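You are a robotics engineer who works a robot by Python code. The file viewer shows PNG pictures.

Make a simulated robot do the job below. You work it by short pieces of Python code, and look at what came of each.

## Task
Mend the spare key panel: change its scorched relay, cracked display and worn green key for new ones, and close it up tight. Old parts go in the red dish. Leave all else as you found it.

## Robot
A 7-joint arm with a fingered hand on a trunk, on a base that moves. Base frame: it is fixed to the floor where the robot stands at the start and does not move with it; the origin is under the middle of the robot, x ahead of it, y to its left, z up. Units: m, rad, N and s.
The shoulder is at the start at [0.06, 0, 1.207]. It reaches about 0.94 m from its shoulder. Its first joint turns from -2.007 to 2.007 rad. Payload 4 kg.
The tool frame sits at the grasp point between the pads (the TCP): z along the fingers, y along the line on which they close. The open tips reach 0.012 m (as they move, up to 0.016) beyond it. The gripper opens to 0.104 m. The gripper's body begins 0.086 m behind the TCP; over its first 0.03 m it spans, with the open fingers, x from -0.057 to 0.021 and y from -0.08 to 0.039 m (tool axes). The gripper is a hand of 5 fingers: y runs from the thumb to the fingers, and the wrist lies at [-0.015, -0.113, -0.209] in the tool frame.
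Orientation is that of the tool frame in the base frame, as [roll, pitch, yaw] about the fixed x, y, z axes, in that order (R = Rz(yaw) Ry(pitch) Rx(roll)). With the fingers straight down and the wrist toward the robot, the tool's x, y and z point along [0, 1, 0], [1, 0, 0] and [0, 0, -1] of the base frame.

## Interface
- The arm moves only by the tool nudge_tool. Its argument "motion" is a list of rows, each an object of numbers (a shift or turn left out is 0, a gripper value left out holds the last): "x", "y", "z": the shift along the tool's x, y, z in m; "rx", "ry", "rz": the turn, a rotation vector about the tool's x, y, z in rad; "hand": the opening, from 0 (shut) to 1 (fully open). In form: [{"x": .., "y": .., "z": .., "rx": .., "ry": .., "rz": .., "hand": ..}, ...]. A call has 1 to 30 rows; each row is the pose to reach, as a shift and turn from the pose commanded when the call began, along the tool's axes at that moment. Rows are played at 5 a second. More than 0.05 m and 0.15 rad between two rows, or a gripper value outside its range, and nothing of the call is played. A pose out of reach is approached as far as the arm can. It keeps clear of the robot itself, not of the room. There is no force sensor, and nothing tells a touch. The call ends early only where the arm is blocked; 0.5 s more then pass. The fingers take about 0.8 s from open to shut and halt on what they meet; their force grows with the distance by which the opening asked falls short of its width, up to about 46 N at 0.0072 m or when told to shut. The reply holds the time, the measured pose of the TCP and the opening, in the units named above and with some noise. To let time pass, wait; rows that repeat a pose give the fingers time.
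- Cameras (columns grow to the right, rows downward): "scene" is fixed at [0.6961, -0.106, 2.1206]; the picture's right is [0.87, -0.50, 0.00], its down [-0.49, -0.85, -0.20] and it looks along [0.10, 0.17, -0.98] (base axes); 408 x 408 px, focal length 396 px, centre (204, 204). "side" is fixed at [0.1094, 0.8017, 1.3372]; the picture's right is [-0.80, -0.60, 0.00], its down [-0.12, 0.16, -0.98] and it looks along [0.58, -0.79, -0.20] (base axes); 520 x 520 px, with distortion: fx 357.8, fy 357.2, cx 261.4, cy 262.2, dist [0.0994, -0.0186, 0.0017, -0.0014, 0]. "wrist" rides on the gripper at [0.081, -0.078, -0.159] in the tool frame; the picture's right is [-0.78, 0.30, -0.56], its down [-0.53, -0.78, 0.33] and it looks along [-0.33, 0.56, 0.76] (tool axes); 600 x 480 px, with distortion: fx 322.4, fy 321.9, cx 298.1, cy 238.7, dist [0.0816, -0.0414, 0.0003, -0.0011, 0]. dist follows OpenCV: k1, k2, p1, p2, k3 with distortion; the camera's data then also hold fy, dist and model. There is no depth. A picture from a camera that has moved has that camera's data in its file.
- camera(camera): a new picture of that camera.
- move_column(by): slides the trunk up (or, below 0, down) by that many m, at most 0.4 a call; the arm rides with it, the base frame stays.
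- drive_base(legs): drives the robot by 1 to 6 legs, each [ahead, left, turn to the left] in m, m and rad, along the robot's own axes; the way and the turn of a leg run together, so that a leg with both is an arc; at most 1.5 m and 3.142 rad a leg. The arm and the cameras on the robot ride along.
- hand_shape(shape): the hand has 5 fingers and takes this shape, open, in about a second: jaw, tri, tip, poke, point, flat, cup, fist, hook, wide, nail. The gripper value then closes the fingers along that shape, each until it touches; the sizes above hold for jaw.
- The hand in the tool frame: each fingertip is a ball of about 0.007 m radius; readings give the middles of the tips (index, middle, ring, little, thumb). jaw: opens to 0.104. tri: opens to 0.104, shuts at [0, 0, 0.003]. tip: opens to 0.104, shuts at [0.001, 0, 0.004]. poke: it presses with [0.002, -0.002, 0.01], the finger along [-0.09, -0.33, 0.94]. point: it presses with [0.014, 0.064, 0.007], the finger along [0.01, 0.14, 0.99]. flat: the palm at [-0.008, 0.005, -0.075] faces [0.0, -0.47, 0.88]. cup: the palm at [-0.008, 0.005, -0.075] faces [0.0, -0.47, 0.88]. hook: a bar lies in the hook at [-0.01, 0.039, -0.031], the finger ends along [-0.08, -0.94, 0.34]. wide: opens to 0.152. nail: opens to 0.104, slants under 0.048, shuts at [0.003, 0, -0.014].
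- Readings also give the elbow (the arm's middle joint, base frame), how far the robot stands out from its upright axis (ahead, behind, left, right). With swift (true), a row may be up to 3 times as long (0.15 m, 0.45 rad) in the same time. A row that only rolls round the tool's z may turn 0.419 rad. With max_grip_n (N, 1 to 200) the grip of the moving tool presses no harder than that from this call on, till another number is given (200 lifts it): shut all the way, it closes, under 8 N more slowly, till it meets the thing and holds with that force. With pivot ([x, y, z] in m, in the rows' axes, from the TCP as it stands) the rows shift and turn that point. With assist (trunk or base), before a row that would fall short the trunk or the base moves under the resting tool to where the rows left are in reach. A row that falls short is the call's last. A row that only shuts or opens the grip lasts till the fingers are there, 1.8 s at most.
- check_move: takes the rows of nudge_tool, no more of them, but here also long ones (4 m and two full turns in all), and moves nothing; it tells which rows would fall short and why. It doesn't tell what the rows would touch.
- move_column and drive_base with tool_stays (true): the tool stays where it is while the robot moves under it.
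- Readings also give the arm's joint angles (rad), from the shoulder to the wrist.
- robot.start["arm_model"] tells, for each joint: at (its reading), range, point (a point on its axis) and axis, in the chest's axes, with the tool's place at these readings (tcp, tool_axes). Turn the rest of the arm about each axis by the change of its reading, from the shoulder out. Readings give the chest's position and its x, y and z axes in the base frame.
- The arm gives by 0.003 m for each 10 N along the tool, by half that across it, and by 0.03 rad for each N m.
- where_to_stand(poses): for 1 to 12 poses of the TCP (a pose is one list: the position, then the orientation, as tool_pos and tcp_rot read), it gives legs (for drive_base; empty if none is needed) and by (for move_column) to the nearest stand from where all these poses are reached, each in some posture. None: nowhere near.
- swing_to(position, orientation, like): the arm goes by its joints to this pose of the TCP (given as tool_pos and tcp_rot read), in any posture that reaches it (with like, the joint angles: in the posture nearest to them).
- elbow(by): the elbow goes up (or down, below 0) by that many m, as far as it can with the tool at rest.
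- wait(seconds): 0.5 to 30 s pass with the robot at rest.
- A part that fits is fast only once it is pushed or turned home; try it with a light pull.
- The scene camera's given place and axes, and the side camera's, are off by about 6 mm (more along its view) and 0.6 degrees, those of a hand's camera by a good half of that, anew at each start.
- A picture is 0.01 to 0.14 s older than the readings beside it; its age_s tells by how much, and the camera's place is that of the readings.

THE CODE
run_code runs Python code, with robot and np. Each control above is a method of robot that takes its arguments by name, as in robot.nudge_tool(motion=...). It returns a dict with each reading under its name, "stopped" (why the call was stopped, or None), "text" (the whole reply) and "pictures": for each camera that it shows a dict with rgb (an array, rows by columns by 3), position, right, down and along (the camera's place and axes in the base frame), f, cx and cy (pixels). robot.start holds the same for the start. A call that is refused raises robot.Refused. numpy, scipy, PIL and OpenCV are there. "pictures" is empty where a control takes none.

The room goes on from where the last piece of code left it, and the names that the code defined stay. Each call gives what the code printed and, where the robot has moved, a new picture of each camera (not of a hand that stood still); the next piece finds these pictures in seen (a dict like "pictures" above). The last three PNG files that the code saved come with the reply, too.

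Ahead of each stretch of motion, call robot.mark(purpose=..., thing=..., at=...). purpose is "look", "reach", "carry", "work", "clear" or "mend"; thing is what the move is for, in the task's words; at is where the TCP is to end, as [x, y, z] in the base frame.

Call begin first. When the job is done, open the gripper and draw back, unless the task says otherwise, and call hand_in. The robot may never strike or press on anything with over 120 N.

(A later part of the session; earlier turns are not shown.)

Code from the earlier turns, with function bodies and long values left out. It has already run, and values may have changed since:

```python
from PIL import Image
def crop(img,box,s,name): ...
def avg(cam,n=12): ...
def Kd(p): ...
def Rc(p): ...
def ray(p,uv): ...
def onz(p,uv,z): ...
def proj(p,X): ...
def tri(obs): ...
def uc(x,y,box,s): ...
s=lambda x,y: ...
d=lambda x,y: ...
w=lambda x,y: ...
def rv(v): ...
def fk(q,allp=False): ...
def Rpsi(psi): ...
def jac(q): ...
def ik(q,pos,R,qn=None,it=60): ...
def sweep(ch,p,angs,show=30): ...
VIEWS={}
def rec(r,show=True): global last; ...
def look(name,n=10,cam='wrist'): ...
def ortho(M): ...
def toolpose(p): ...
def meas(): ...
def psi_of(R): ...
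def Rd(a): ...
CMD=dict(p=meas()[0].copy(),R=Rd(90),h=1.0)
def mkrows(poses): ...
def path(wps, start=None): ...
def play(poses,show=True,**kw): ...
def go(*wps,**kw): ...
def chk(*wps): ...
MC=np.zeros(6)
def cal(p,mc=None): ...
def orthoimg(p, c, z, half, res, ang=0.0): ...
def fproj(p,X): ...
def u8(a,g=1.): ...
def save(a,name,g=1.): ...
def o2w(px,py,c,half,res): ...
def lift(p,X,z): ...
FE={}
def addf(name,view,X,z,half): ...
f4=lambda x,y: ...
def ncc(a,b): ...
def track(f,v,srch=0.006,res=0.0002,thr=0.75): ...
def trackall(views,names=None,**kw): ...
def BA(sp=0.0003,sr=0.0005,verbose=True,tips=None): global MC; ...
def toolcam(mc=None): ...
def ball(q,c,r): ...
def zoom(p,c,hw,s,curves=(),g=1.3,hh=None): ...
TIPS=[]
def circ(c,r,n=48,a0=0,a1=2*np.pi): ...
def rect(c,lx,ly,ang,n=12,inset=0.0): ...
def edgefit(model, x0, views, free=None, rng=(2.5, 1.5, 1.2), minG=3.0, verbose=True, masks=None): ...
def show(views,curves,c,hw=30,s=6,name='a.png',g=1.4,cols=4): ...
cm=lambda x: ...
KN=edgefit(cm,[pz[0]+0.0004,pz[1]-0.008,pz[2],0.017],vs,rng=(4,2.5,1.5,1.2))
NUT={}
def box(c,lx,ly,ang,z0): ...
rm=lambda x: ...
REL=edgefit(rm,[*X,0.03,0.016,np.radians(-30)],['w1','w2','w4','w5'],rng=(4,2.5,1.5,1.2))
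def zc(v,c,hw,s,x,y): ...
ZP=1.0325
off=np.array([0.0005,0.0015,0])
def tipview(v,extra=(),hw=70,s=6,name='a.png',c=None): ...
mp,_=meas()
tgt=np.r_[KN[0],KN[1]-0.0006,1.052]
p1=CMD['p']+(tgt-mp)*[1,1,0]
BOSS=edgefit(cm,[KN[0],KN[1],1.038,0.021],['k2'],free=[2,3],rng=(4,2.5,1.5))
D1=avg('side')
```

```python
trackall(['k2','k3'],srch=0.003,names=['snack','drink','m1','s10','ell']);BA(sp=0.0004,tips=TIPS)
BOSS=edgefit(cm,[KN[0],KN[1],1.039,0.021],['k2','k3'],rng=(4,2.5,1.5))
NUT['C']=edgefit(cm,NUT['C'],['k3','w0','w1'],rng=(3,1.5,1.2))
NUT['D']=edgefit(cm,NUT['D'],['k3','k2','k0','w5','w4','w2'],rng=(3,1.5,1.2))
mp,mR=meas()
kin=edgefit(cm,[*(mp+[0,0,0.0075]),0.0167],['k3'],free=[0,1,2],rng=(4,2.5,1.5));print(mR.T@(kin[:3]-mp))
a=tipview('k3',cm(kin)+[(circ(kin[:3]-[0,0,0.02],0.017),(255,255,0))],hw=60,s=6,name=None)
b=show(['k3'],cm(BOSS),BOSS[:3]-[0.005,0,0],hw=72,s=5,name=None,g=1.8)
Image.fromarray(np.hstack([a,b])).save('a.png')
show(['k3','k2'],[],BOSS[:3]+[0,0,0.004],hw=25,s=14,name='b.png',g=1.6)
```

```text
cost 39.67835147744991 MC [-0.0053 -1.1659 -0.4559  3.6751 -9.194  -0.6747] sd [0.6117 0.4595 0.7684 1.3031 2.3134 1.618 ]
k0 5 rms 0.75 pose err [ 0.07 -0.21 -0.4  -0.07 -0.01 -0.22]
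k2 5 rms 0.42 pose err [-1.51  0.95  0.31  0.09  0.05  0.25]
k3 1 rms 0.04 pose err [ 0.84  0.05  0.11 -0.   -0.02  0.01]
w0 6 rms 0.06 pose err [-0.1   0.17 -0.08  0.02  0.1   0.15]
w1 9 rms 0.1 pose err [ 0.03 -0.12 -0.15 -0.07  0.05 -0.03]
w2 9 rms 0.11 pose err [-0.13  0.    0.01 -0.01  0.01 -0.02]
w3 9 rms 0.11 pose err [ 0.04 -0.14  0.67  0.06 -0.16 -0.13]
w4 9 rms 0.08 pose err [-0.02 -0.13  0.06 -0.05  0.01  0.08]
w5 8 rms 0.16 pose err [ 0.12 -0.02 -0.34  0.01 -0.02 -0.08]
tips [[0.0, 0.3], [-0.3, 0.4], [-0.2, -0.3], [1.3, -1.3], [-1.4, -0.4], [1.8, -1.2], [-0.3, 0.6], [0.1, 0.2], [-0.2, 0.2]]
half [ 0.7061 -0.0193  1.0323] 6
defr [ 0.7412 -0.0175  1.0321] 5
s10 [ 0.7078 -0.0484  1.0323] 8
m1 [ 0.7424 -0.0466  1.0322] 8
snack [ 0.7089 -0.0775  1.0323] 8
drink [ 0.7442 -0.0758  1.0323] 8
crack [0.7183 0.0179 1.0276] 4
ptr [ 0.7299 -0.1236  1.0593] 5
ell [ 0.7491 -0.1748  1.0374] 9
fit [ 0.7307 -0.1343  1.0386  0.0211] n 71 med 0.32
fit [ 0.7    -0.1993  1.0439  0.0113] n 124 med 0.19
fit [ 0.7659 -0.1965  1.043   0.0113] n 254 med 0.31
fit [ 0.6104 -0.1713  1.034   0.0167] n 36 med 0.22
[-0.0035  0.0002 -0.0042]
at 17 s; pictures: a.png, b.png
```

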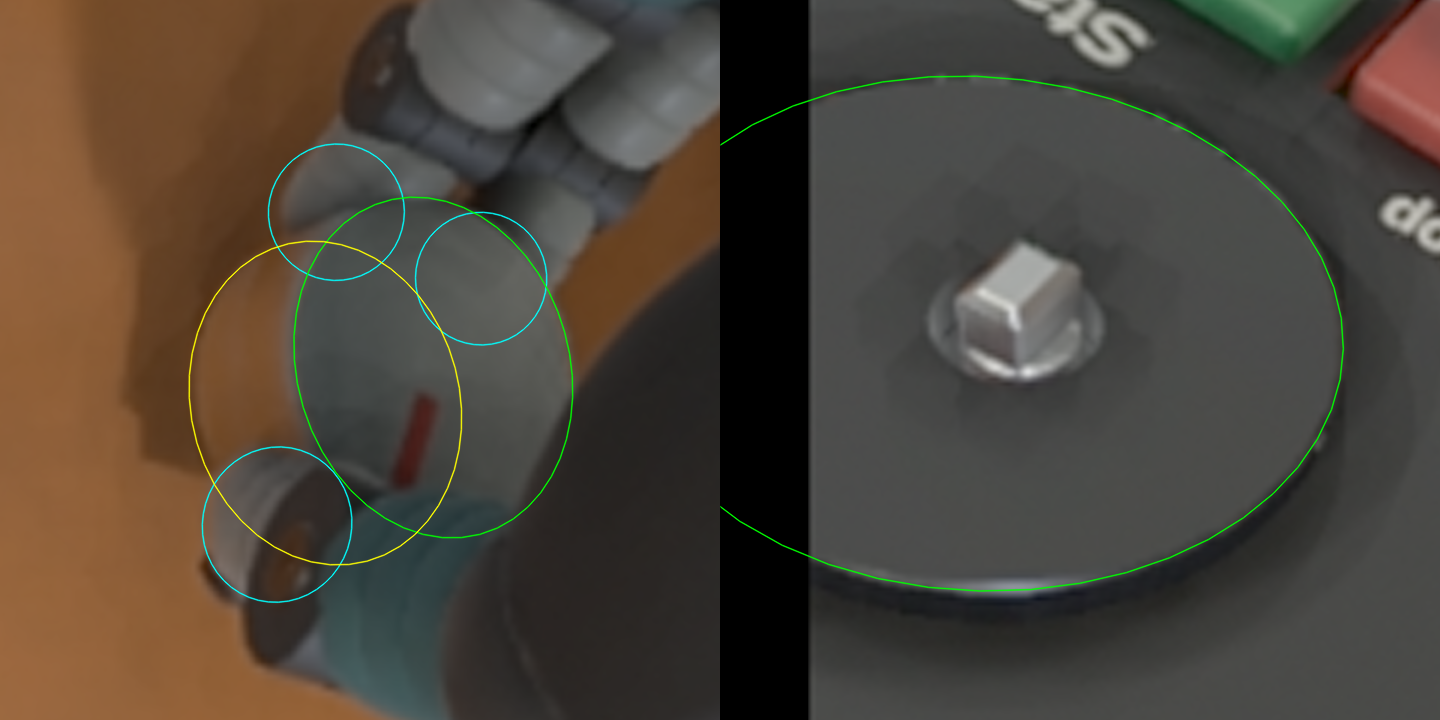

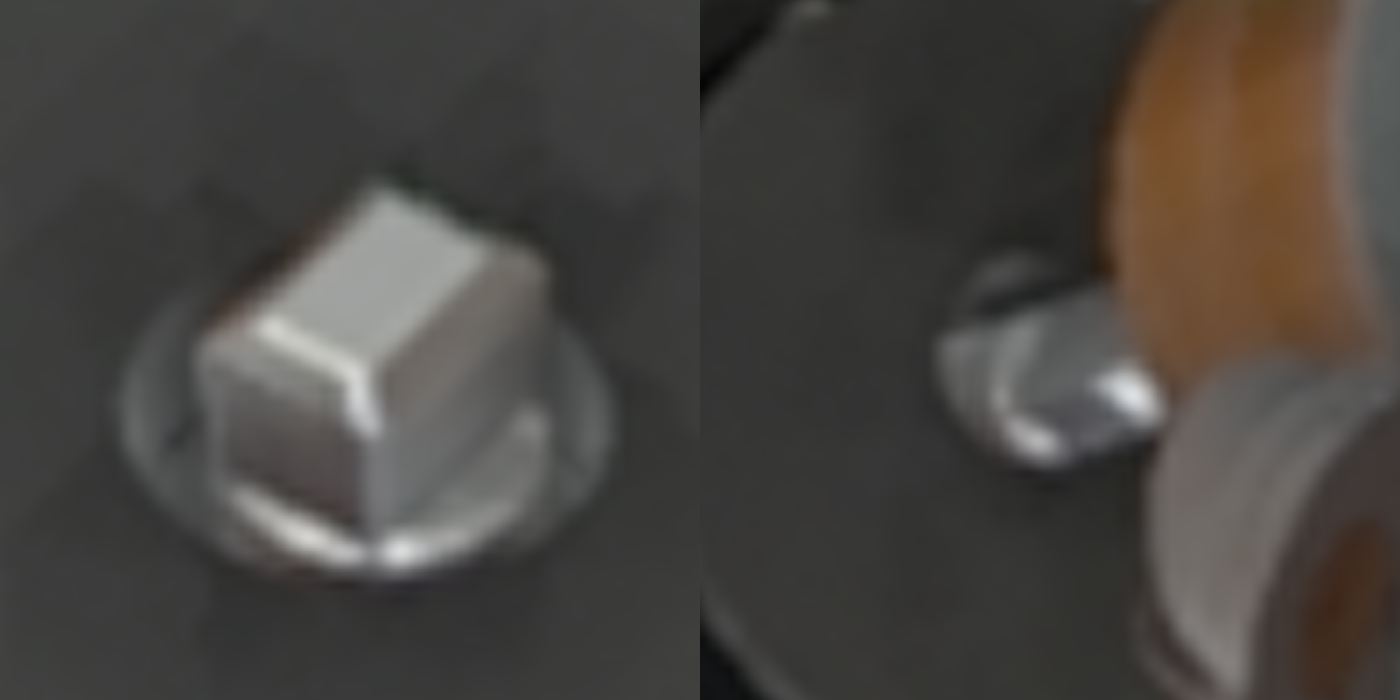

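```python
for n in FE:
    for v in('k1','k2','k3'):FE[n]['obs'].pop(v,None)
FE['ell']['obs'].pop('k0',None)
BA(sp=0.0004,tips=TIPS,verbose=False);print(MC*1e3)
addf('start','k0',onz(cal(VIEWS['k0']),(268,248),ZP),ZP,(0.009,0.003))
REL=edgefit(rm,REL,['w1','w2','w4','w5','k0'],rng=(2,1.5,1.2))
for v in ['w1','w2','w3','w4','w5','k0','k1','k2','k3']:
    p=cal(VIEWS[v]);o=[]
    for n in('snack','drink','m1','start','ell'):
        t=track(FE[n],v,srch=0.004)
        o.append(None if t is None else np.round((onz(p,t[0],FE[n]['X'][2])-FE[n]['X'])[:2]*1e3,1).tolist())
    x=edgefit(rm,REL,[v],free=[0,1],verbose=False)
    y=edgefit(cm,[0.766,-0.1956,1.0436,0.0112],[v],free=[0,1],verbose=False,rng=(3,2,1.2))
    print(v,o,'relay',np.round((x-REL)[:2]*1e3,1),'nutD',y[:2])
```

```text
[ -0.1641  -1.2376   0.1339   2.506  -10.224   -1.8906]
fit [ 0.5778 -0.0863  1.0081  0.0278  0.0159 -0.5767] n 225 med 0.08
w1 [[0.1, 0.1], [0.5, -0.0], [0.1, 0.1], [0.5, -0.4], [0.3, -0.1]] relay [-0.1 -0.1] nutD [ 0.7666 -0.1957]
w2 [[0.2, 0.1], [-0.0, 0.2], [-0.1, 0.1], None, [-0.1, 0.3]] relay [0.1 0. ] nutD [ 0.7667 -0.1955]
w3 [[-0.9, 0.3], [-1.2, 0.4], [-1.2, 0.2], None, [-1.1, 0.9]] relay [-0.4  0.2] nutD [ 0.7656 -0.1948]
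w4 [[-0.1, 0.2], [-0.0, 0.2], [0.1, 0.1], None, [-0.2, 0.2]] relay [ 0.1 -0. ] nutD [ 0.766  -0.1952]
w5 [[-0.2, -0.3], [-0.1, -0.3], [-0.1, -0.2], [-0.0, -0.6], [-0.0, -0.6]] relay [-0.4 -0.5] nutD [ 0.7659 -0.1965]
k0 [[0.0, 0.0], [-0.0, 0.0], [-0.0, 0.0], [-0.0, 0.1], [1.7, 0.2]] relay [0.2 0.2] nutD [ 0.7658 -0.1955]
k1 [[0.1, 0.4], [-0.1, 0.4], [-0.1, 0.4], [0.2, 0.5], [1.3, 0.9]] relay [0.2 0.7] nutD [ 0.7653 -0.195 ]
k2 [[1.9, -1.2], [1.9, -1.2], [1.9, -1.2], [1.7, -1.3], [0.8, -0.3]] relay [ 1.7 -0.5] nutD [ 0.7671 -0.1967]
k3 [None, None, None, [-0.2, -0.8], [-1.4, 0.3]] relay [ 0.1 -0.4] nutD [ 0.7651 -0.1958]
at 17 s; pictures: none, as the robot has not moved
```

```python
NUT['A']=np.array([0.6873,0.0418,1.0436,0.0112]);NUT['B']=np.array([0.7529,0.0453,1.0436,0.0112]);NUT['D']=np.array([0.7660,-0.1956,1.0436,0.0112]);NUT['C']=np.array([0.7003,-0.1991,1.0436,0.0112])
go(([0.616,-0.169,1.016],None,None,0.007),([0.616,-0.169,1.0105],None,None,0.003))
look('k4');print(last['fingertips'])
robot.mark(purpose='clear',thing='knob of the key panel',at=[0.616,-0.169,1.06])
play([(CMD['p'],CMD['R'],h) for h in (0.22,0.32,0.42,0.5)]+path([([0.616,-0.169,1.05],None,0.5,0.02)],start=(CMD['p'],CMD['R'],0.5)))
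look('k5')
Image.fromarray(np.hstack([tipview('k4',[],hw=60,s=6,name=None),tipview('k5',[],hw=60,s=6,name=None)])).save('a.png')
```

```text
t 18.8 cmd [ 0.616  -0.169   1.0105] 3.0 | err mm [-0.6 -1.   0.7] mrad [-3.4  4.6 -2.6] | read-meas [-0.7  1.6 -0.9] gap 0.0194 q [1.222, 0.33, 0.846, 2.082, -1.175, 0.897, 1.895] stop None
[[0.0091, 0.0141, 0.0034], [-0.0091, 0.0151, 0.0034], [-0.0241, -0.004, -0.0646], [-0.0367, -0.0063, -0.0697], [0.0037, -0.0193, 0.0035]]
t 21.5 cmd [ 0.616 -0.169  1.05 ] 3.0 | err mm [-1.5 -0.6 -0.1] mrad [-4.1  5.7 -2.1] | read-meas [-0.6  2.2  0.4] gap 0.0515 q [1.271, 0.229, 0.881, 2.039, -1.019, 0.915, 1.733] stop None
at 21 s; pictures: scene, wrist, side, a.png
```

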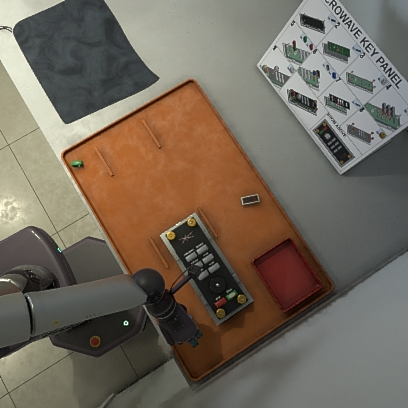

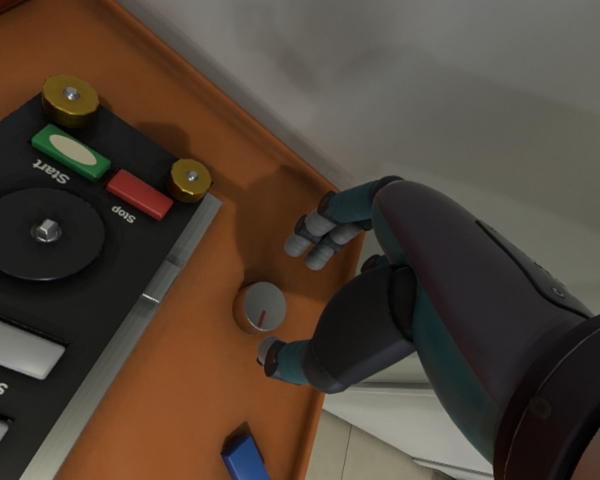

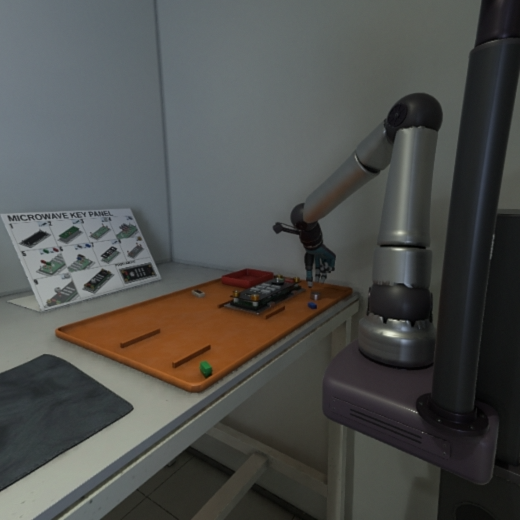

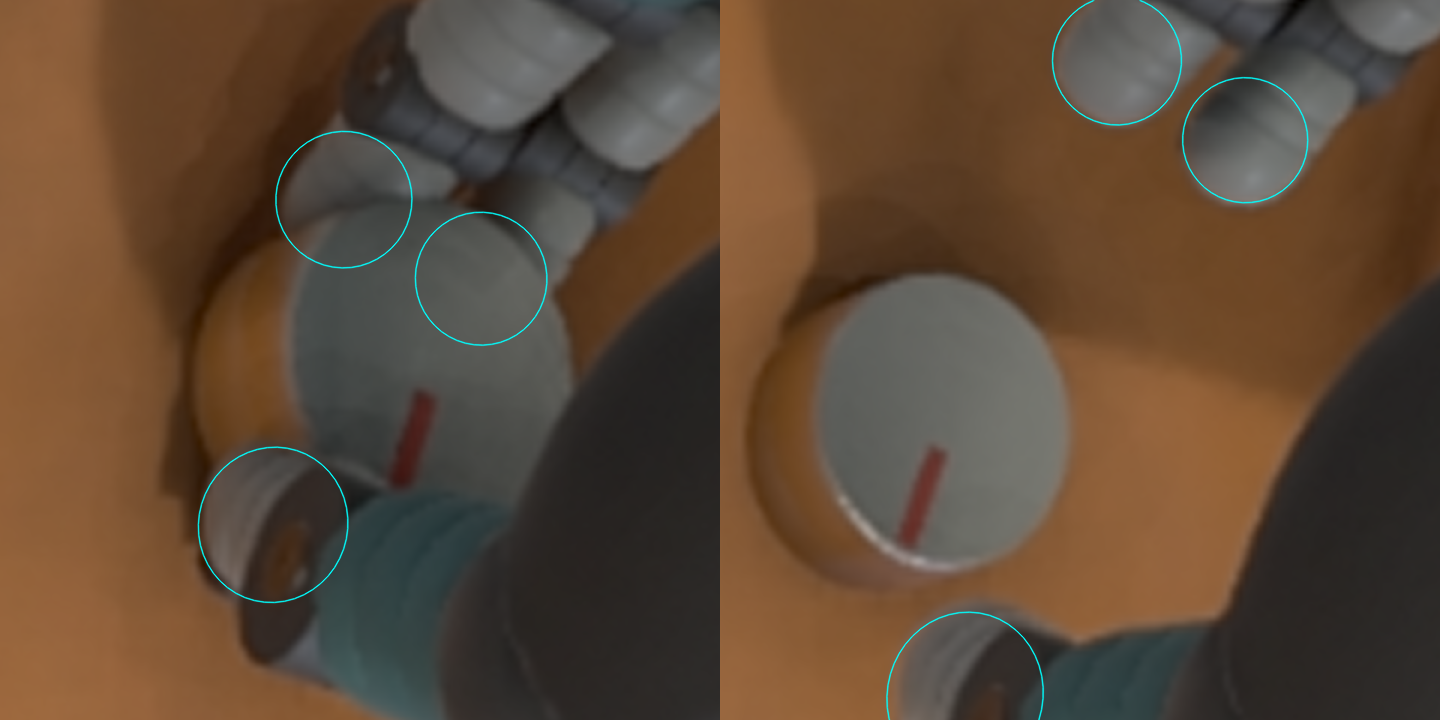

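```python
KT=edgefit(cm,[0.613,-0.170,1.017,0.0167],['k5'],free=[0,1,2],rng=(4,2.5,1.5))
A=NUT['A']
for a0 in(-60,-75,-90):
    poses=[([0.65,-0.10,1.075],Rd(-15),None),(np.r_[A[:2],1.07],Rd(a0),None),(np.r_[A[:2],1.045],Rd(a0),None)]+[(np.r_[A[:2],1.045],Rd(a),None) for a in np.linspace(a0,130,5)[1:]]
    print(a0,robot.check_move(motion=mkrows([(np.array(p),R,h) for p,R,h in poses]))['text'])
print(last['text'])
```

```text
fit [ 0.6123 -0.1711  1.0126  0.0167] n 45 med 0.02
-60 every row is in reach
fingertips at the last pose, as now bent (base frame): [[0.706, 0.071, 1.04], [0.717, 0.057, 1.04], [0.697, 0.019, 1.099], [0.703, 0.01, 1.106], [0.66, 0.021, 1.041]]
-75 every row is in reach
fingertips at the last pose, as now bent (base frame): [[0.706, 0.071, 1.04], [0.717, 0.057, 1.04], [0.697, 0.019, 1.099], [0.703, 0.01, 1.106], [0.66, 0.021, 1.041]]
-90 every row is in reach
fingertips at the last pose, as now bent (base frame): [[0.706, 0.071, 1.04], [0.717, 0.057, 1.04], [0.697, 0.019, 1.099], [0.703, 0.01, 1.106], [0.66, 0.021, 1.041]]
clock: 21.5
tool_pos: [0.6139, -0.1674, 1.0503]
tcp_rot: [3.141, 0.004, 0.051]
finger_gap: 0.0515
shape: tri
fingertips: [[0.009, 0.0325, 0.0039], [-0.0092, 0.0335, 0.004], [-0.0257, -0.0072, -0.0558], [-0.0359, -0.0076, -0.062], [0.0003, -0.0341, 0.0037]]
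joint angles: [1.271, 0.229, 0.881, 2.039, -1.019, 0.915, 1.733]
elbow: [0.3153, 0.0256, 1.4574]
joints allow a turn about the tool's z of: [2.618, -0.873]
trunk travel left (down, up): [-0.697, 0.293]
robot x, y, heading: [0.232, 0.1029, -0.001]
stands out: [0.413, 0.276, 0.276, 0.336]
chest position: [0.2351, 0.1002, 1.1165]
chest axes: [[1.0, 0.0, -0.0007], [0.0, 1.0, 0.0], [0.0007, 0.0, 1.0]]
at 21 s; pictures: scene, wrist, side
```

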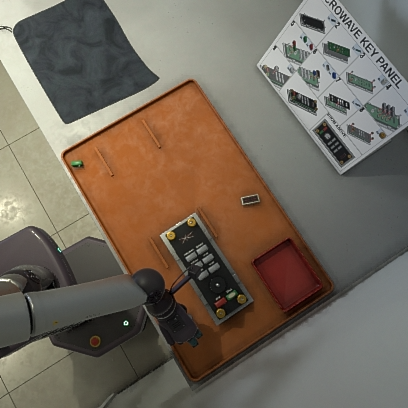

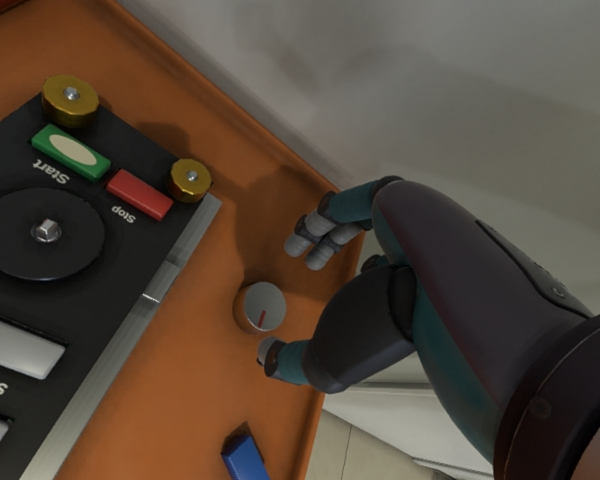

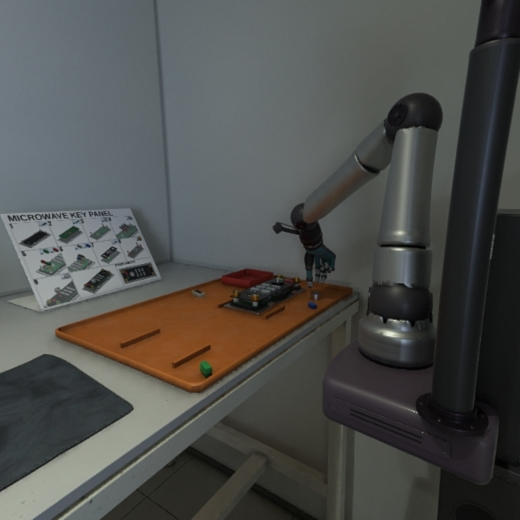

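```python
robot.mark(purpose='reach',thing='front left thumb nut',at=[A[0],A[1],1.044])
go(([0.63,-0.13,1.07],-10,0.48),(np.r_[A[:2],1.07]+[0.0012,0.0005,0],-70,0.40))
look('a0');print(last['text'])
tipview('a0',cm(A),hw=110,s=5)
```

```text
t 24.2 cmd [0.6885 0.0423 1.07  ] -70.0 | err mm [-0.4 -0.9  0.1] mrad [-2.2  5.1  0.6] | read-meas [-0.9  2.  -1. ] gap 0.0417 q [0.389, 0.578, 0.555, 1.466, -0.403, 1.829, 3.012] stop None
clock: 24.2
tool_pos: [0.6872, 0.0434, 1.0691]
tcp_rot: [3.137, -0.004, -1.223]
finger_gap: 0.0417
shape: tri
fingertips: [[0.009, 0.0276, 0.0037], [-0.0097, 0.028, 0.0037], [-0.0247, -0.0065, -0.0558], [-0.0359, -0.0076, -0.062], [-0.0002, -0.0288, 0.0028]]
joint angles: [0.389, 0.578, 0.555, 1.466, -0.403, 1.829, 3.012]
elbow: [0.4695, 0.0288, 1.409]
joints allow a turn about the tool's z of: [0.873, -2.269]
trunk travel left (down, up): [-0.697, 0.293]
robot x, y, heading: [0.232, 0.1029, -0.001]
stands out: [0.618, 0.276, 0.276, 0.276]
chest position: [0.2359, 0.1007, 1.117]
chest axes: [[1.0, 0.0, -0.0015], [0.0, 1.0, -0.0003], [0.0015, 0.0003, 1.0]]
at 24 s; pictures: scene, wrist, side, a.png
```

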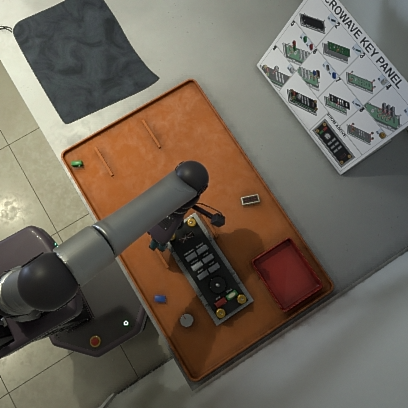

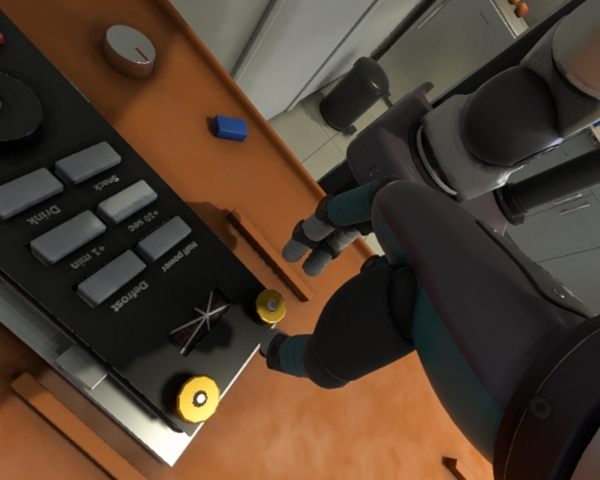

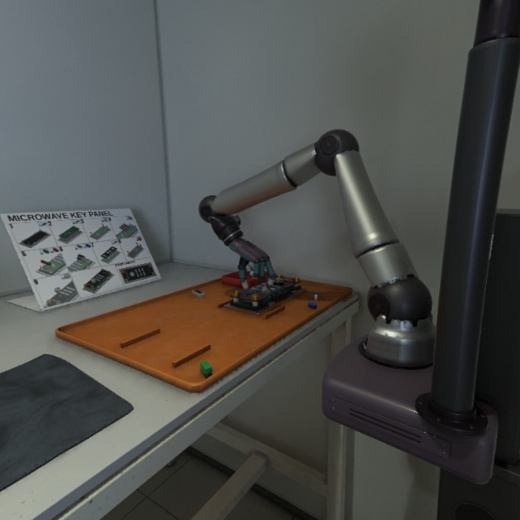

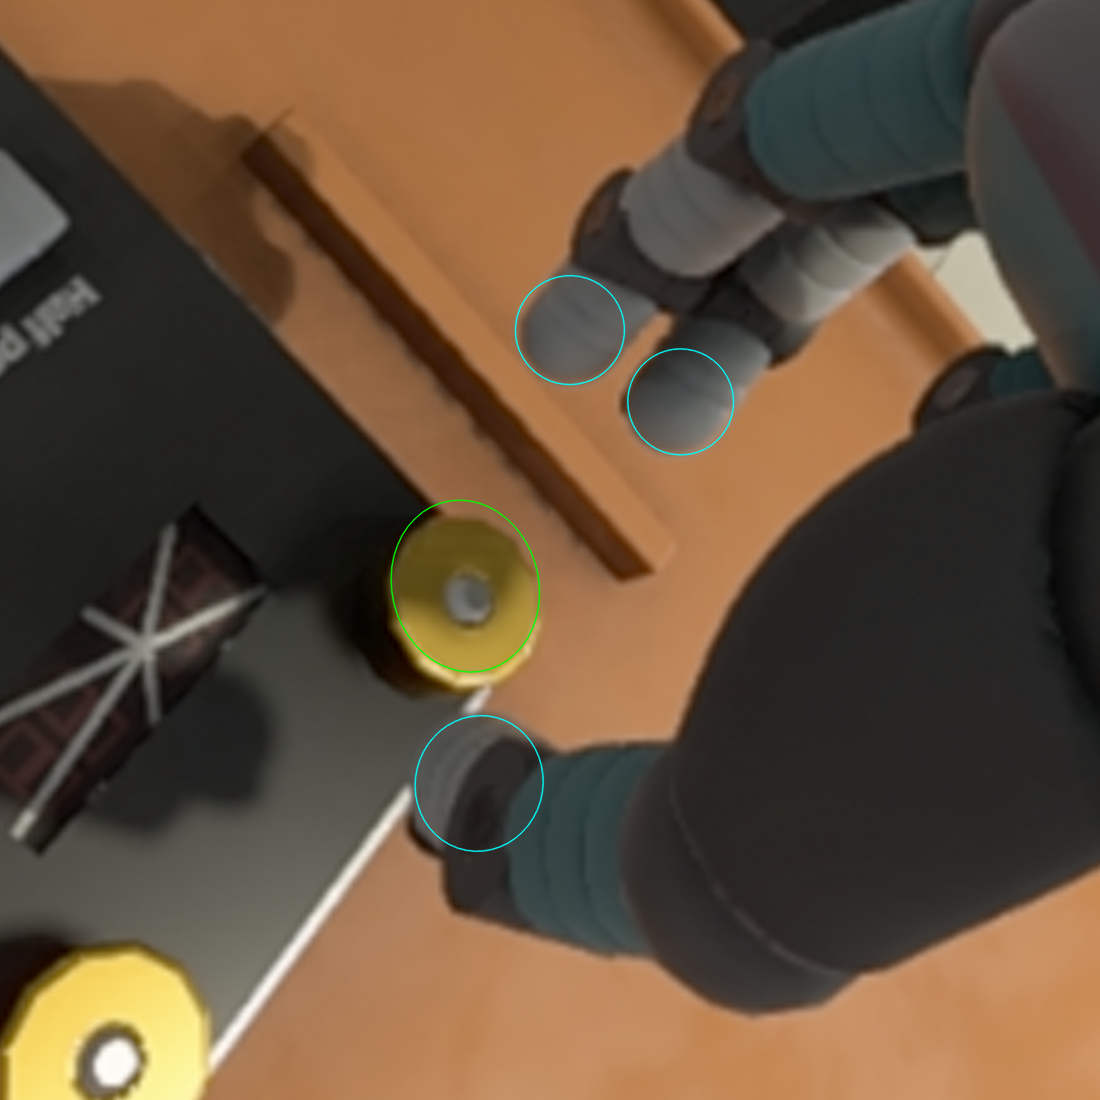

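```python
addf('stop','k3',onz(cal(VIEWS['k3']),(127,197),ZP),ZP,(0.008,0.003))
addf('start','k3',onz(cal(VIEWS['k3']),(47,149),ZP),ZP,(0.009,0.003))
allv=['w0','w1','w2','w3','w4','w5','k0','k1','k2','k3','k4','k5','a0']
trackall(allv,srch=0.004,thr=0.8)
for v in('k0','k1','k2'):FE['ell']['obs'].pop(v,None)
for v in('w0','w1','w2','w3','w4'):FE['start']['obs'].pop(v,None);FE['stop']['obs'].pop(v,None)
for v in allv[6:]:FE['ptr']['obs'].pop(v,None) if v not in('k0','k1') else None
# add the loose relay's corners and nut centres as points, from single-view edge fits
def addfit(name,model,x,views,free=[0,1]):
    FE.setdefault(name,dict(ref=None,X=np.array(x[:3]),obs={},half=None))
    for v in views:
        y=edgefit(model,x,[v],free=free,verbose=False,rng=(4,2.5,1.5,1.2));FE[name]['obs'][v]=fproj(cal(VIEWS[v]),y[:3])[0]
FE.pop('relay',None)
addfit('relayc',rm,REL,['w0','w1','w2','w3','w4','w5','k0','k1','k2','k5','a0'])
addfit('nA',cm,NUT['A'],['w1','w2','w3','w4','a0']);addfit('nB',cm,NUT['B'],['w1','w2','w3','w4','a0'])
addfit('nC',cm,NUT['C'],['w0','k3','k4','k5']);addfit('nD',cm,NUT['D'],['w0','w1','w2','w3','w4','w5','k0','k1','k2','k3','k4','k5'])
def trackall(views,names=None,**kw):
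    for n,f in FE.items():
        if (names and n not in names) or f['ref'] is None:continue
        f['obs'][f['ref']]=f['uv']
        for v in views:
            if v==f['ref']:continue
            t=track(f,v,**kw)
            if t is None:f['obs'].pop(v,None)
            else:f['obs'][v]=t[0]
BA(sp=0.0006,sr=0.002,tips=TIPS)
```

```text
cost 43.69359268328944 MC [-0.0919 -1.494  -0.9508  0.9528 -5.0974  2.7074] sd [0.4975 0.4587 0.649  1.4455 1.6564 2.0531]
a0 10 rms 0.24 pose err [-0.88 -0.35 -0.59 -0.6   0.1  -1.11]
k0 7 rms 0.13 pose err [ 0.52 -0.37  0.2  -0.4   0.74 -0.35]
k1 7 rms 0.14 pose err [ 0.72 -0.69  0.5  -0.26  0.44  0.42]
k2 7 rms 0.08 pose err [-1.34  0.87  0.33  0.02 -0.06  2.67]
k3 5 rms 0.07 pose err [ 0.51  0.66  0.04 -0.05 -0.06  0.75]
k4 5 rms 0.05 pose err [-0.48  0.38 -0.16 -0.02  0.21  0.12]
k5 6 rms 0.09 pose err [ 0.64  0.6   0.18  0.06 -0.48 -0.15]
w0 9 rms 0.08 pose err [-0.11  0.01 -0.24 -0.65  2.01  1.45]
w1 13 rms 0.09 pose err [ 0.15 -0.24 -0.31 -0.51  0.32 -0.65]
w2 13 rms 0.1 pose err [-0.34 -0.05  0.05  0.92 -0.23 -0.19]
w3 12 rms 0.14 pose err [-0.34 -0.16  0.46  1.24 -1.62 -0.54]
w4 13 rms 0.15 pose err [ 0.29 -0.14 -0.   -0.56 -0.34 -0.82]
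w5 10 rms 0.19 pose err [ 0.03 -0.06 -0.6   0.69  0.75 -1.5 ]
tips [[-0.3, 0.5], [-0.5, 0.6], [0.6, -0.2], [1.1, -1.0], [-1.5, -0.3], [2.4, -1.1], [-0.4, 0.8], [-0.0, 0.3], [0.3, 0.3]]
half [ 0.7074 -0.0193  1.0331] 7
defr [ 0.7424 -0.0176  1.0331] 6
s10 [ 0.7089 -0.0484  1.033 ] 10
m1 [ 0.7435 -0.0467  1.0331] 10
snack [ 0.7098 -0.0775  1.0329] 10
drink [ 0.7451 -0.0758  1.0331] 10
crack [0.7191 0.0181 1.0293] 5
ptr [ 0.7306 -0.1241  1.0598] 3
ell [ 0.7492 -0.1746  1.038 ] 9
start [ 0.7498 -0.1608  1.0335] 7
stop [ 0.7152 -0.1628  1.0328] 3
relayc [ 0.5786 -0.0855  1.0077] 11
nA [0.6887 0.0421 1.0446] 5
nB [0.7535 0.0453 1.0456] 5
nC [ 0.7008 -0.1993  1.044 ] 4
nD [ 0.7663 -0.1959  1.0444] 12
at 24 s; pictures: none, as the robot has not moved
```

```python
CMD['p']=CMD['p']+np.array([-0.0011,-0.0005,-0.0001])
ZP=1.033
NUT['A']=np.array([0.6883,0.0420,1.0446,0.0112]);NUT['B']=np.array([0.7537,0.0454,1.0446,0.0112]);NUT['D']=np.array([0.7663,-0.1959,1.0446,0.0112]);NUT['C']=np.array([0.7008,-0.1993,1.0446,0.0112])
A=NUT['A']
def tcp_for(c,psi,z,dy=-0.0008,dx=0.0):
    R=Rd(psi);return np.r_[(np.r_[c[:2],0]-R@[dx,dy,0])[:2],z]
go((tcp_for(A,-64,1.052),-64,0.36,0.01),(tcp_for(A,-64,1.0448),-64,0.33,0.004),(None,None,0.0),max_grip_n=12)
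look('a1');print(last['fingertips'])
tipview('a1',cm(A),hw=60,s=8)
```

```text
t 27.2 cmd [0.6876 0.0416 1.0448] -64.0 | err mm [-1.2 -0.8  0.5] mrad [-1.6  7.5  1.6] | read-meas [ 1.   2.  -1.1] gap 0.0143 q [0.281, 0.571, 0.414, 1.518, -0.408, 1.733, 2.899] stop None
[[0.0087, 0.0092, 0.0038], [-0.0082, 0.0121, 0.0041], [-0.0247, -0.0066, -0.0617], [-0.0362, -0.0082, -0.0681], [-0.0003, -0.0188, 0.003]]
at 27 s; pictures: scene, wrist, side, a.png
```

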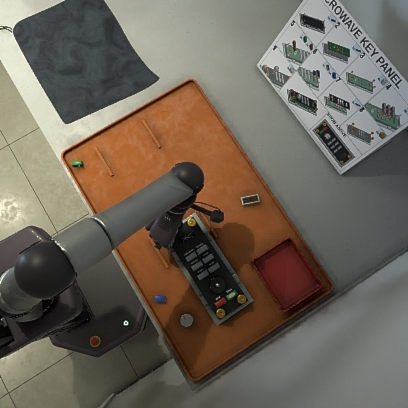

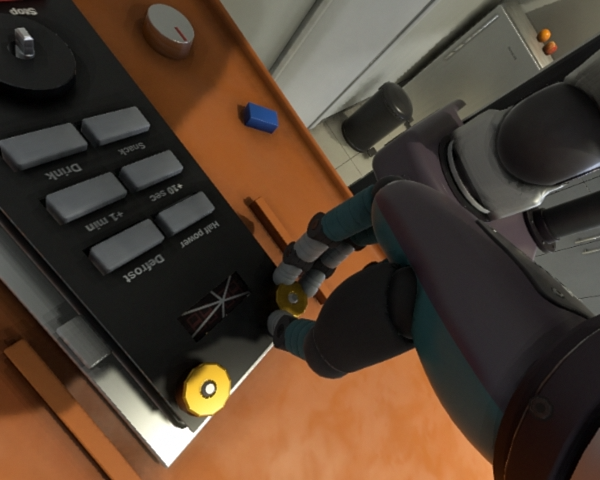

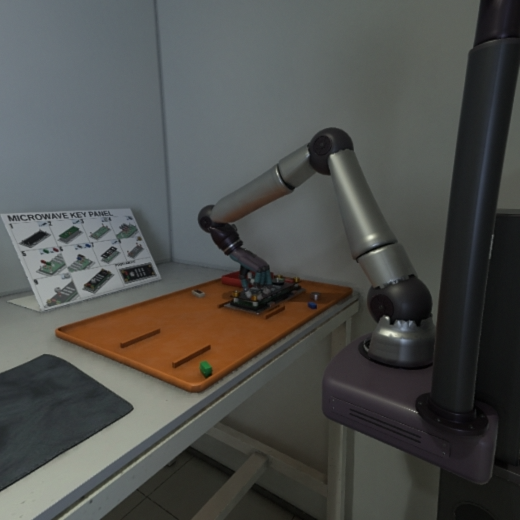

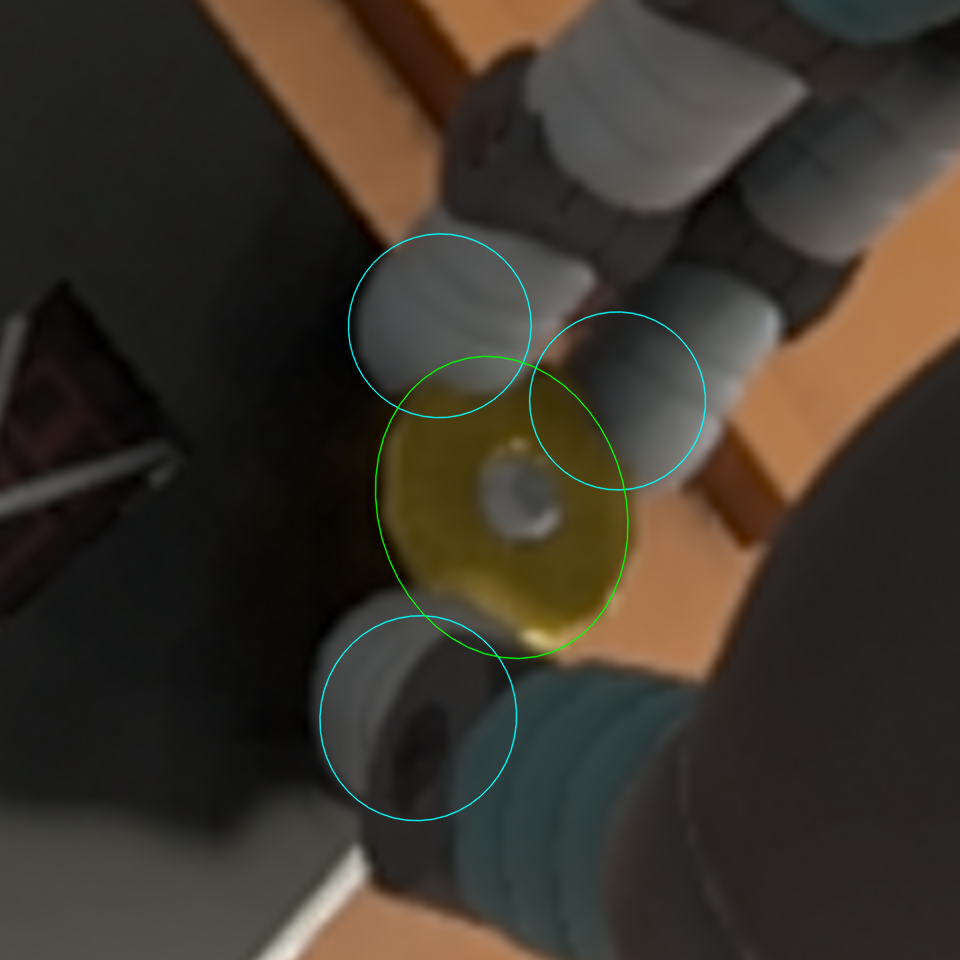

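```python
def stroke(c,a0,a1,z0,z1,step=8.3,h=None,dy=-0.0008):
    n=int(np.ceil(abs(a1-a0)/step))
    return [(tcp_for(c,a0+(a1-a0)*i/n,z0+(z1-z0)*i/n,dy),Rd(a0+(a1-a0)*i/n),h) for i in range(1,n+1)]
robot.mark(purpose='work',thing='front left thumb nut',at=[A[0],A[1],1.046])
play(stroke(A,-64,116,1.0448,1.0458))
look('a2');print(last['fingertips']);print(last['text'])
tipview('a2',cm(A),hw=60,s=8)
D1=avg('side');crop(D1['rgb'],(220,250,310,330),10,'b.png')
```

```text
t 32.3 cmd [0.689  0.0424 1.0458] 116.0 | err mm [-0.   1.3 -0.3] mrad [-2.5 -3.3  0.9] | read-meas [ 0.6  0.8 -0.1] gap 0.0131 q [0.901, 0.136, 0.557, 2.094, 0.735, 0.59, -1.37] stop None
[[0.0087, 0.0092, 0.0038], [-0.0076, 0.0125, 0.0057], [-0.0251, -0.0044, -0.0662], [-0.0361, -0.0062, -0.0703], [-0.0023, -0.0181, 0.0026]]
clock: 32.3
tool_pos: [0.6896, 0.0445, 1.0454]
tcp_rot: [-3.141, 0.003, 2.023]
finger_gap: 0.0131
shape: tri
fingertips: [[0.0087, 0.0092, 0.0038], [-0.0076, 0.0125, 0.0057], [-0.0251, -0.0044, -0.0662], [-0.0361, -0.0062, -0.0703], [-0.0023, -0.0181, 0.0026]]
joint angles: [0.901, 0.136, 0.557, 2.094, 0.735, 0.59, -1.37]
elbow: [0.3223, 0.0612, 1.462]
joints allow a turn about the tool's z of: [0.349, -3.142]
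trunk travel left (down, up): [-0.697, 0.293]
robot x, y, heading: [0.232, 0.1029, -0.001]
stands out: [0.509, 0.276, 0.276, 0.276]
chest position: [0.2339, 0.101, 1.1172]
chest axes: [[1.0, -0.0001, -0.001], [0.0001, 1.0, -0.0006], [0.001, 0.0006, 1.0]]
at 32 s; pictures: scene, wrist, side, a.png, b.png
```

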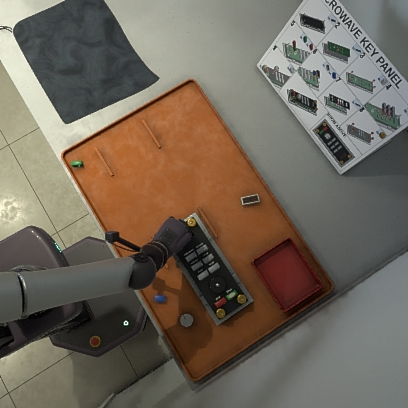

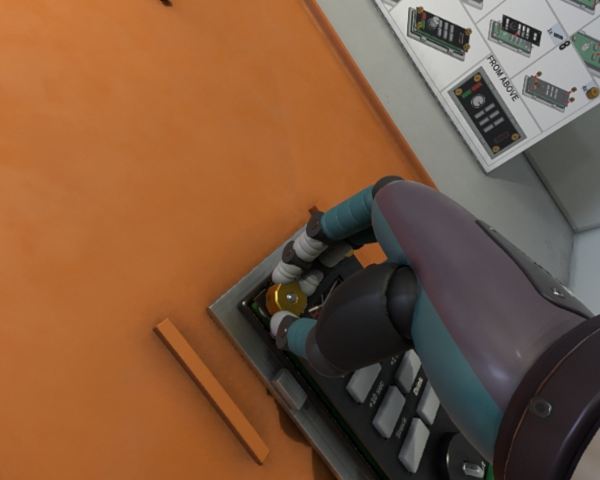

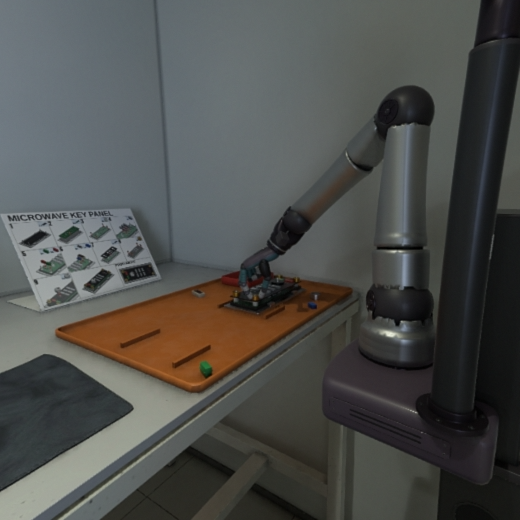

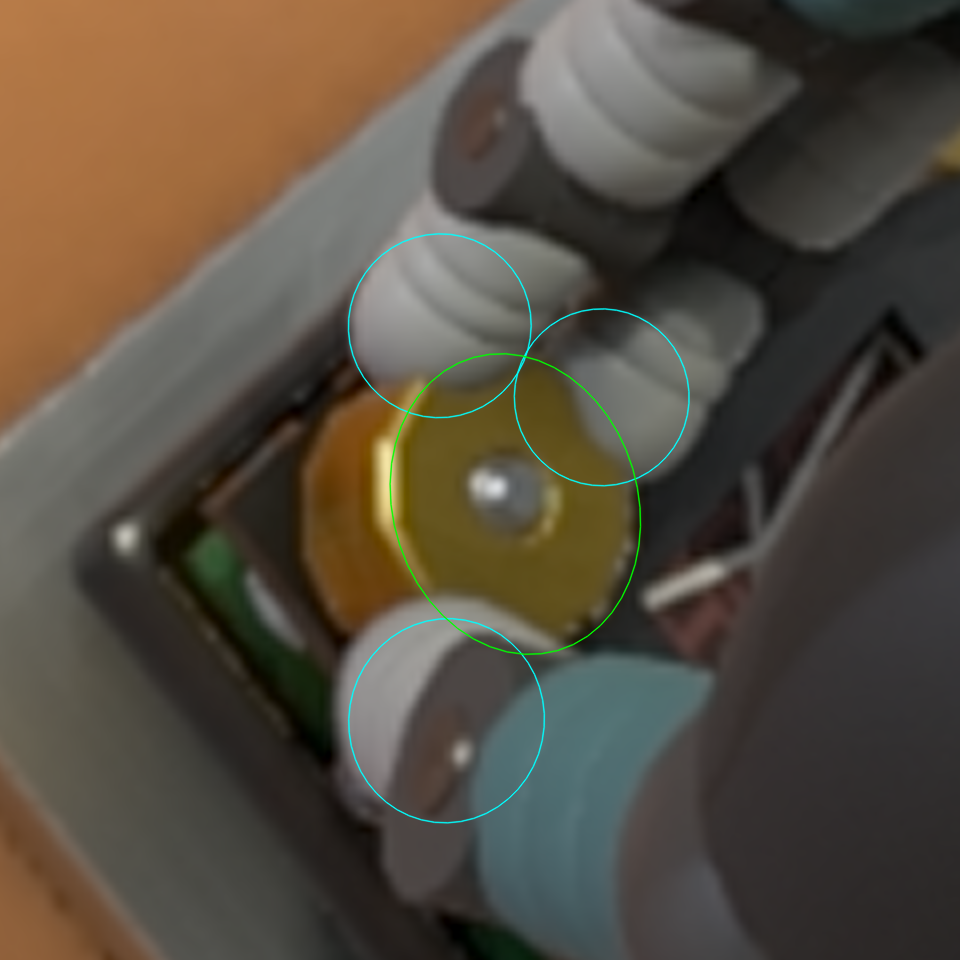

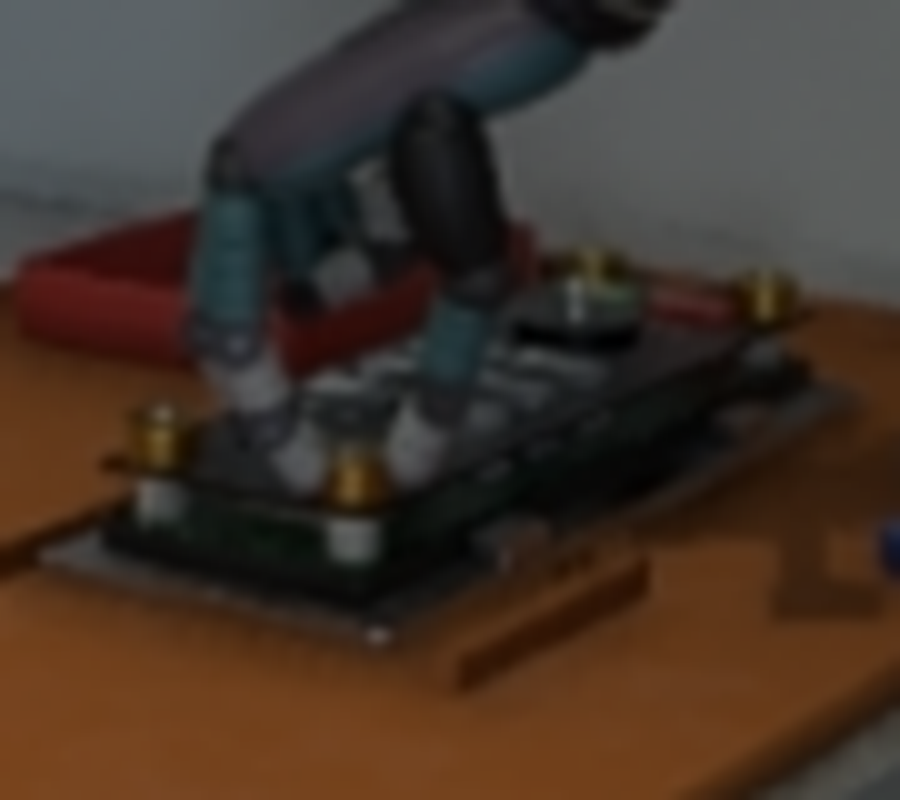

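```python
p=look('a2',30)
Image.fromarray(zoom(p,(495,85),105,6.5,g=1.0,hh=88)).save('a.png')
ims=[]
for v in ('w4','a0','a1','a2'):
    ims.append(u8(orthoimg(cal(VIEWS[v]),A[:2],1.0446,0.016,0.00009),1.6))
Image.fromarray(np.hstack(ims)).save('b.png')
```

```text
at 32 s; pictures: a.png, b.png
```

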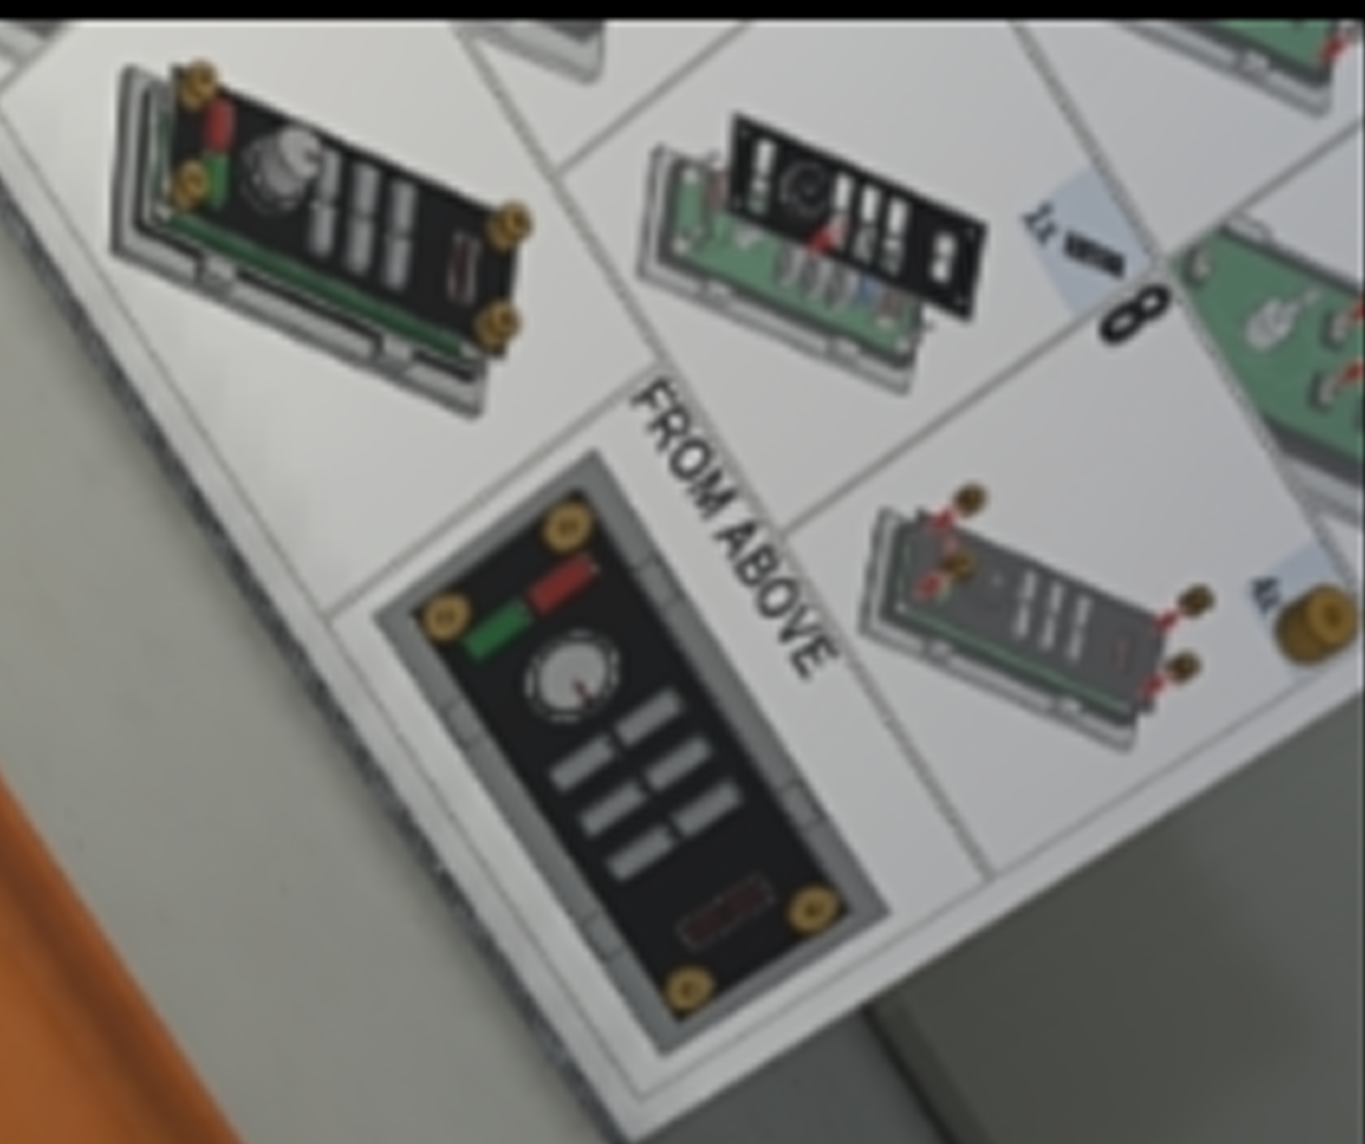

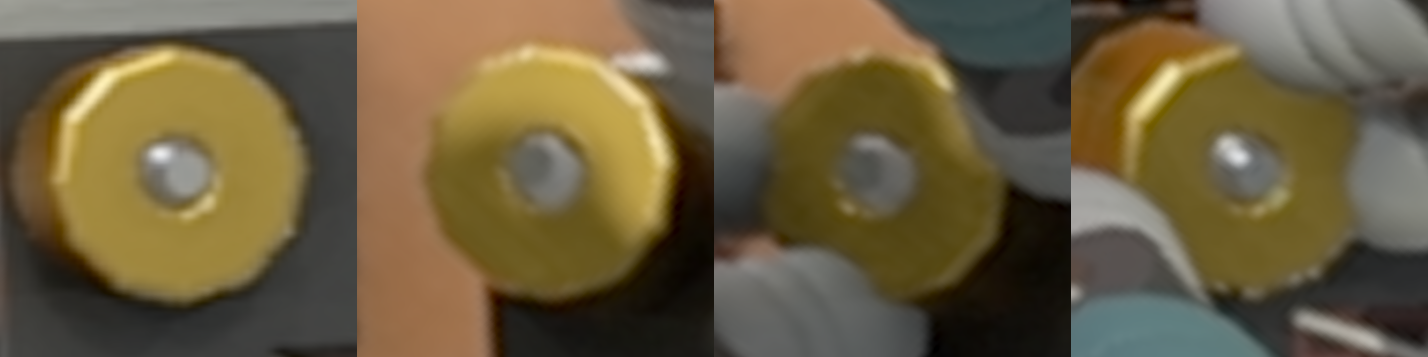

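```python
def back(c,a0,a1,z0,z1,ho=0.38,step=18.):
    # open, roll back about the TCP, then shift onto the nut
    p=CMD['p'].copy();n=int(np.ceil(abs(a1-a0)/step))
    out=[(p,Rd(a0),ho)]
    out+=[(p,Rd(a0+(a1-a0)*i/n),ho) for i in range(1,n+1)]
    out+=[(tcp_for(c,a1,z1),Rd(a1),ho-0.05)]
    return out
play(back(A,116,-64,1.0458,1.0458))
look('a3')
go((None,None,0.0),max_grip_n=12)
look('a4');print(last['fingertips'])
play(stroke(A,-64,116,1.0458,1.0473))
look('a5');print(last['fingertips'])
ims=[]
for v in ('a0','a1','a2','a3','a4','a5'):
    ims.append(u8(orthoimg(cal(VIEWS[v]),A[:2],1.0446,0.02,0.00009),1.6))
Image.fromarray(np.vstack([np.hstack(ims[:3]),np.hstack(ims[3:])])).save('b.png')
```

```text
t 36.8 cmd [0.6876 0.0416 1.0458] -64.0 | err mm [ 1.  -1.  -1.3] mrad [-5.1  1.   4.7] | read-meas [-1.   2.1  0.4] gap 0.0329 q [0.229, 0.557, 0.342, 1.522, -0.384, 1.719, 2.875] stop None
t 38.3 cmd [0.6876 0.0416 1.0458] -64.0 | err mm [ 0.7 -0.9 -0.8] mrad [-4.6  1.2  6.4] | read-meas [-1.   2.1  0.3] gap 0.0146 q [0.229, 0.555, 0.342, 1.522, -0.384, 1.719, 2.873] stop None
[[0.0092, 0.0132, 0.0035], [-0.0087, 0.0135, 0.0051], [-0.0253, -0.0061, -0.0588], [-0.036, -0.0076, -0.0646], [-0.0006, -0.0181, 0.0029]]
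t 43.5 cmd [0.689  0.0424 1.0473] 116.0 | err mm [-0.4  1.2 -0.9] mrad [-5.6 -5.6 -2.4] | read-meas [0.8 1.2 0.1] gap 0.0146 q [0.887, 0.133, 0.541, 2.096, 0.74, 0.586, -1.377] stop None
[[0.0092, 0.0132, 0.0035], [-0.0092, 0.0116, 0.0042], [-0.0257, -0.0039, -0.066], [-0.0368, -0.0059, -0.0715], [0.0004, -0.0175, 0.0029]]
at 43 s; pictures: scene, wrist, side, b.png
```

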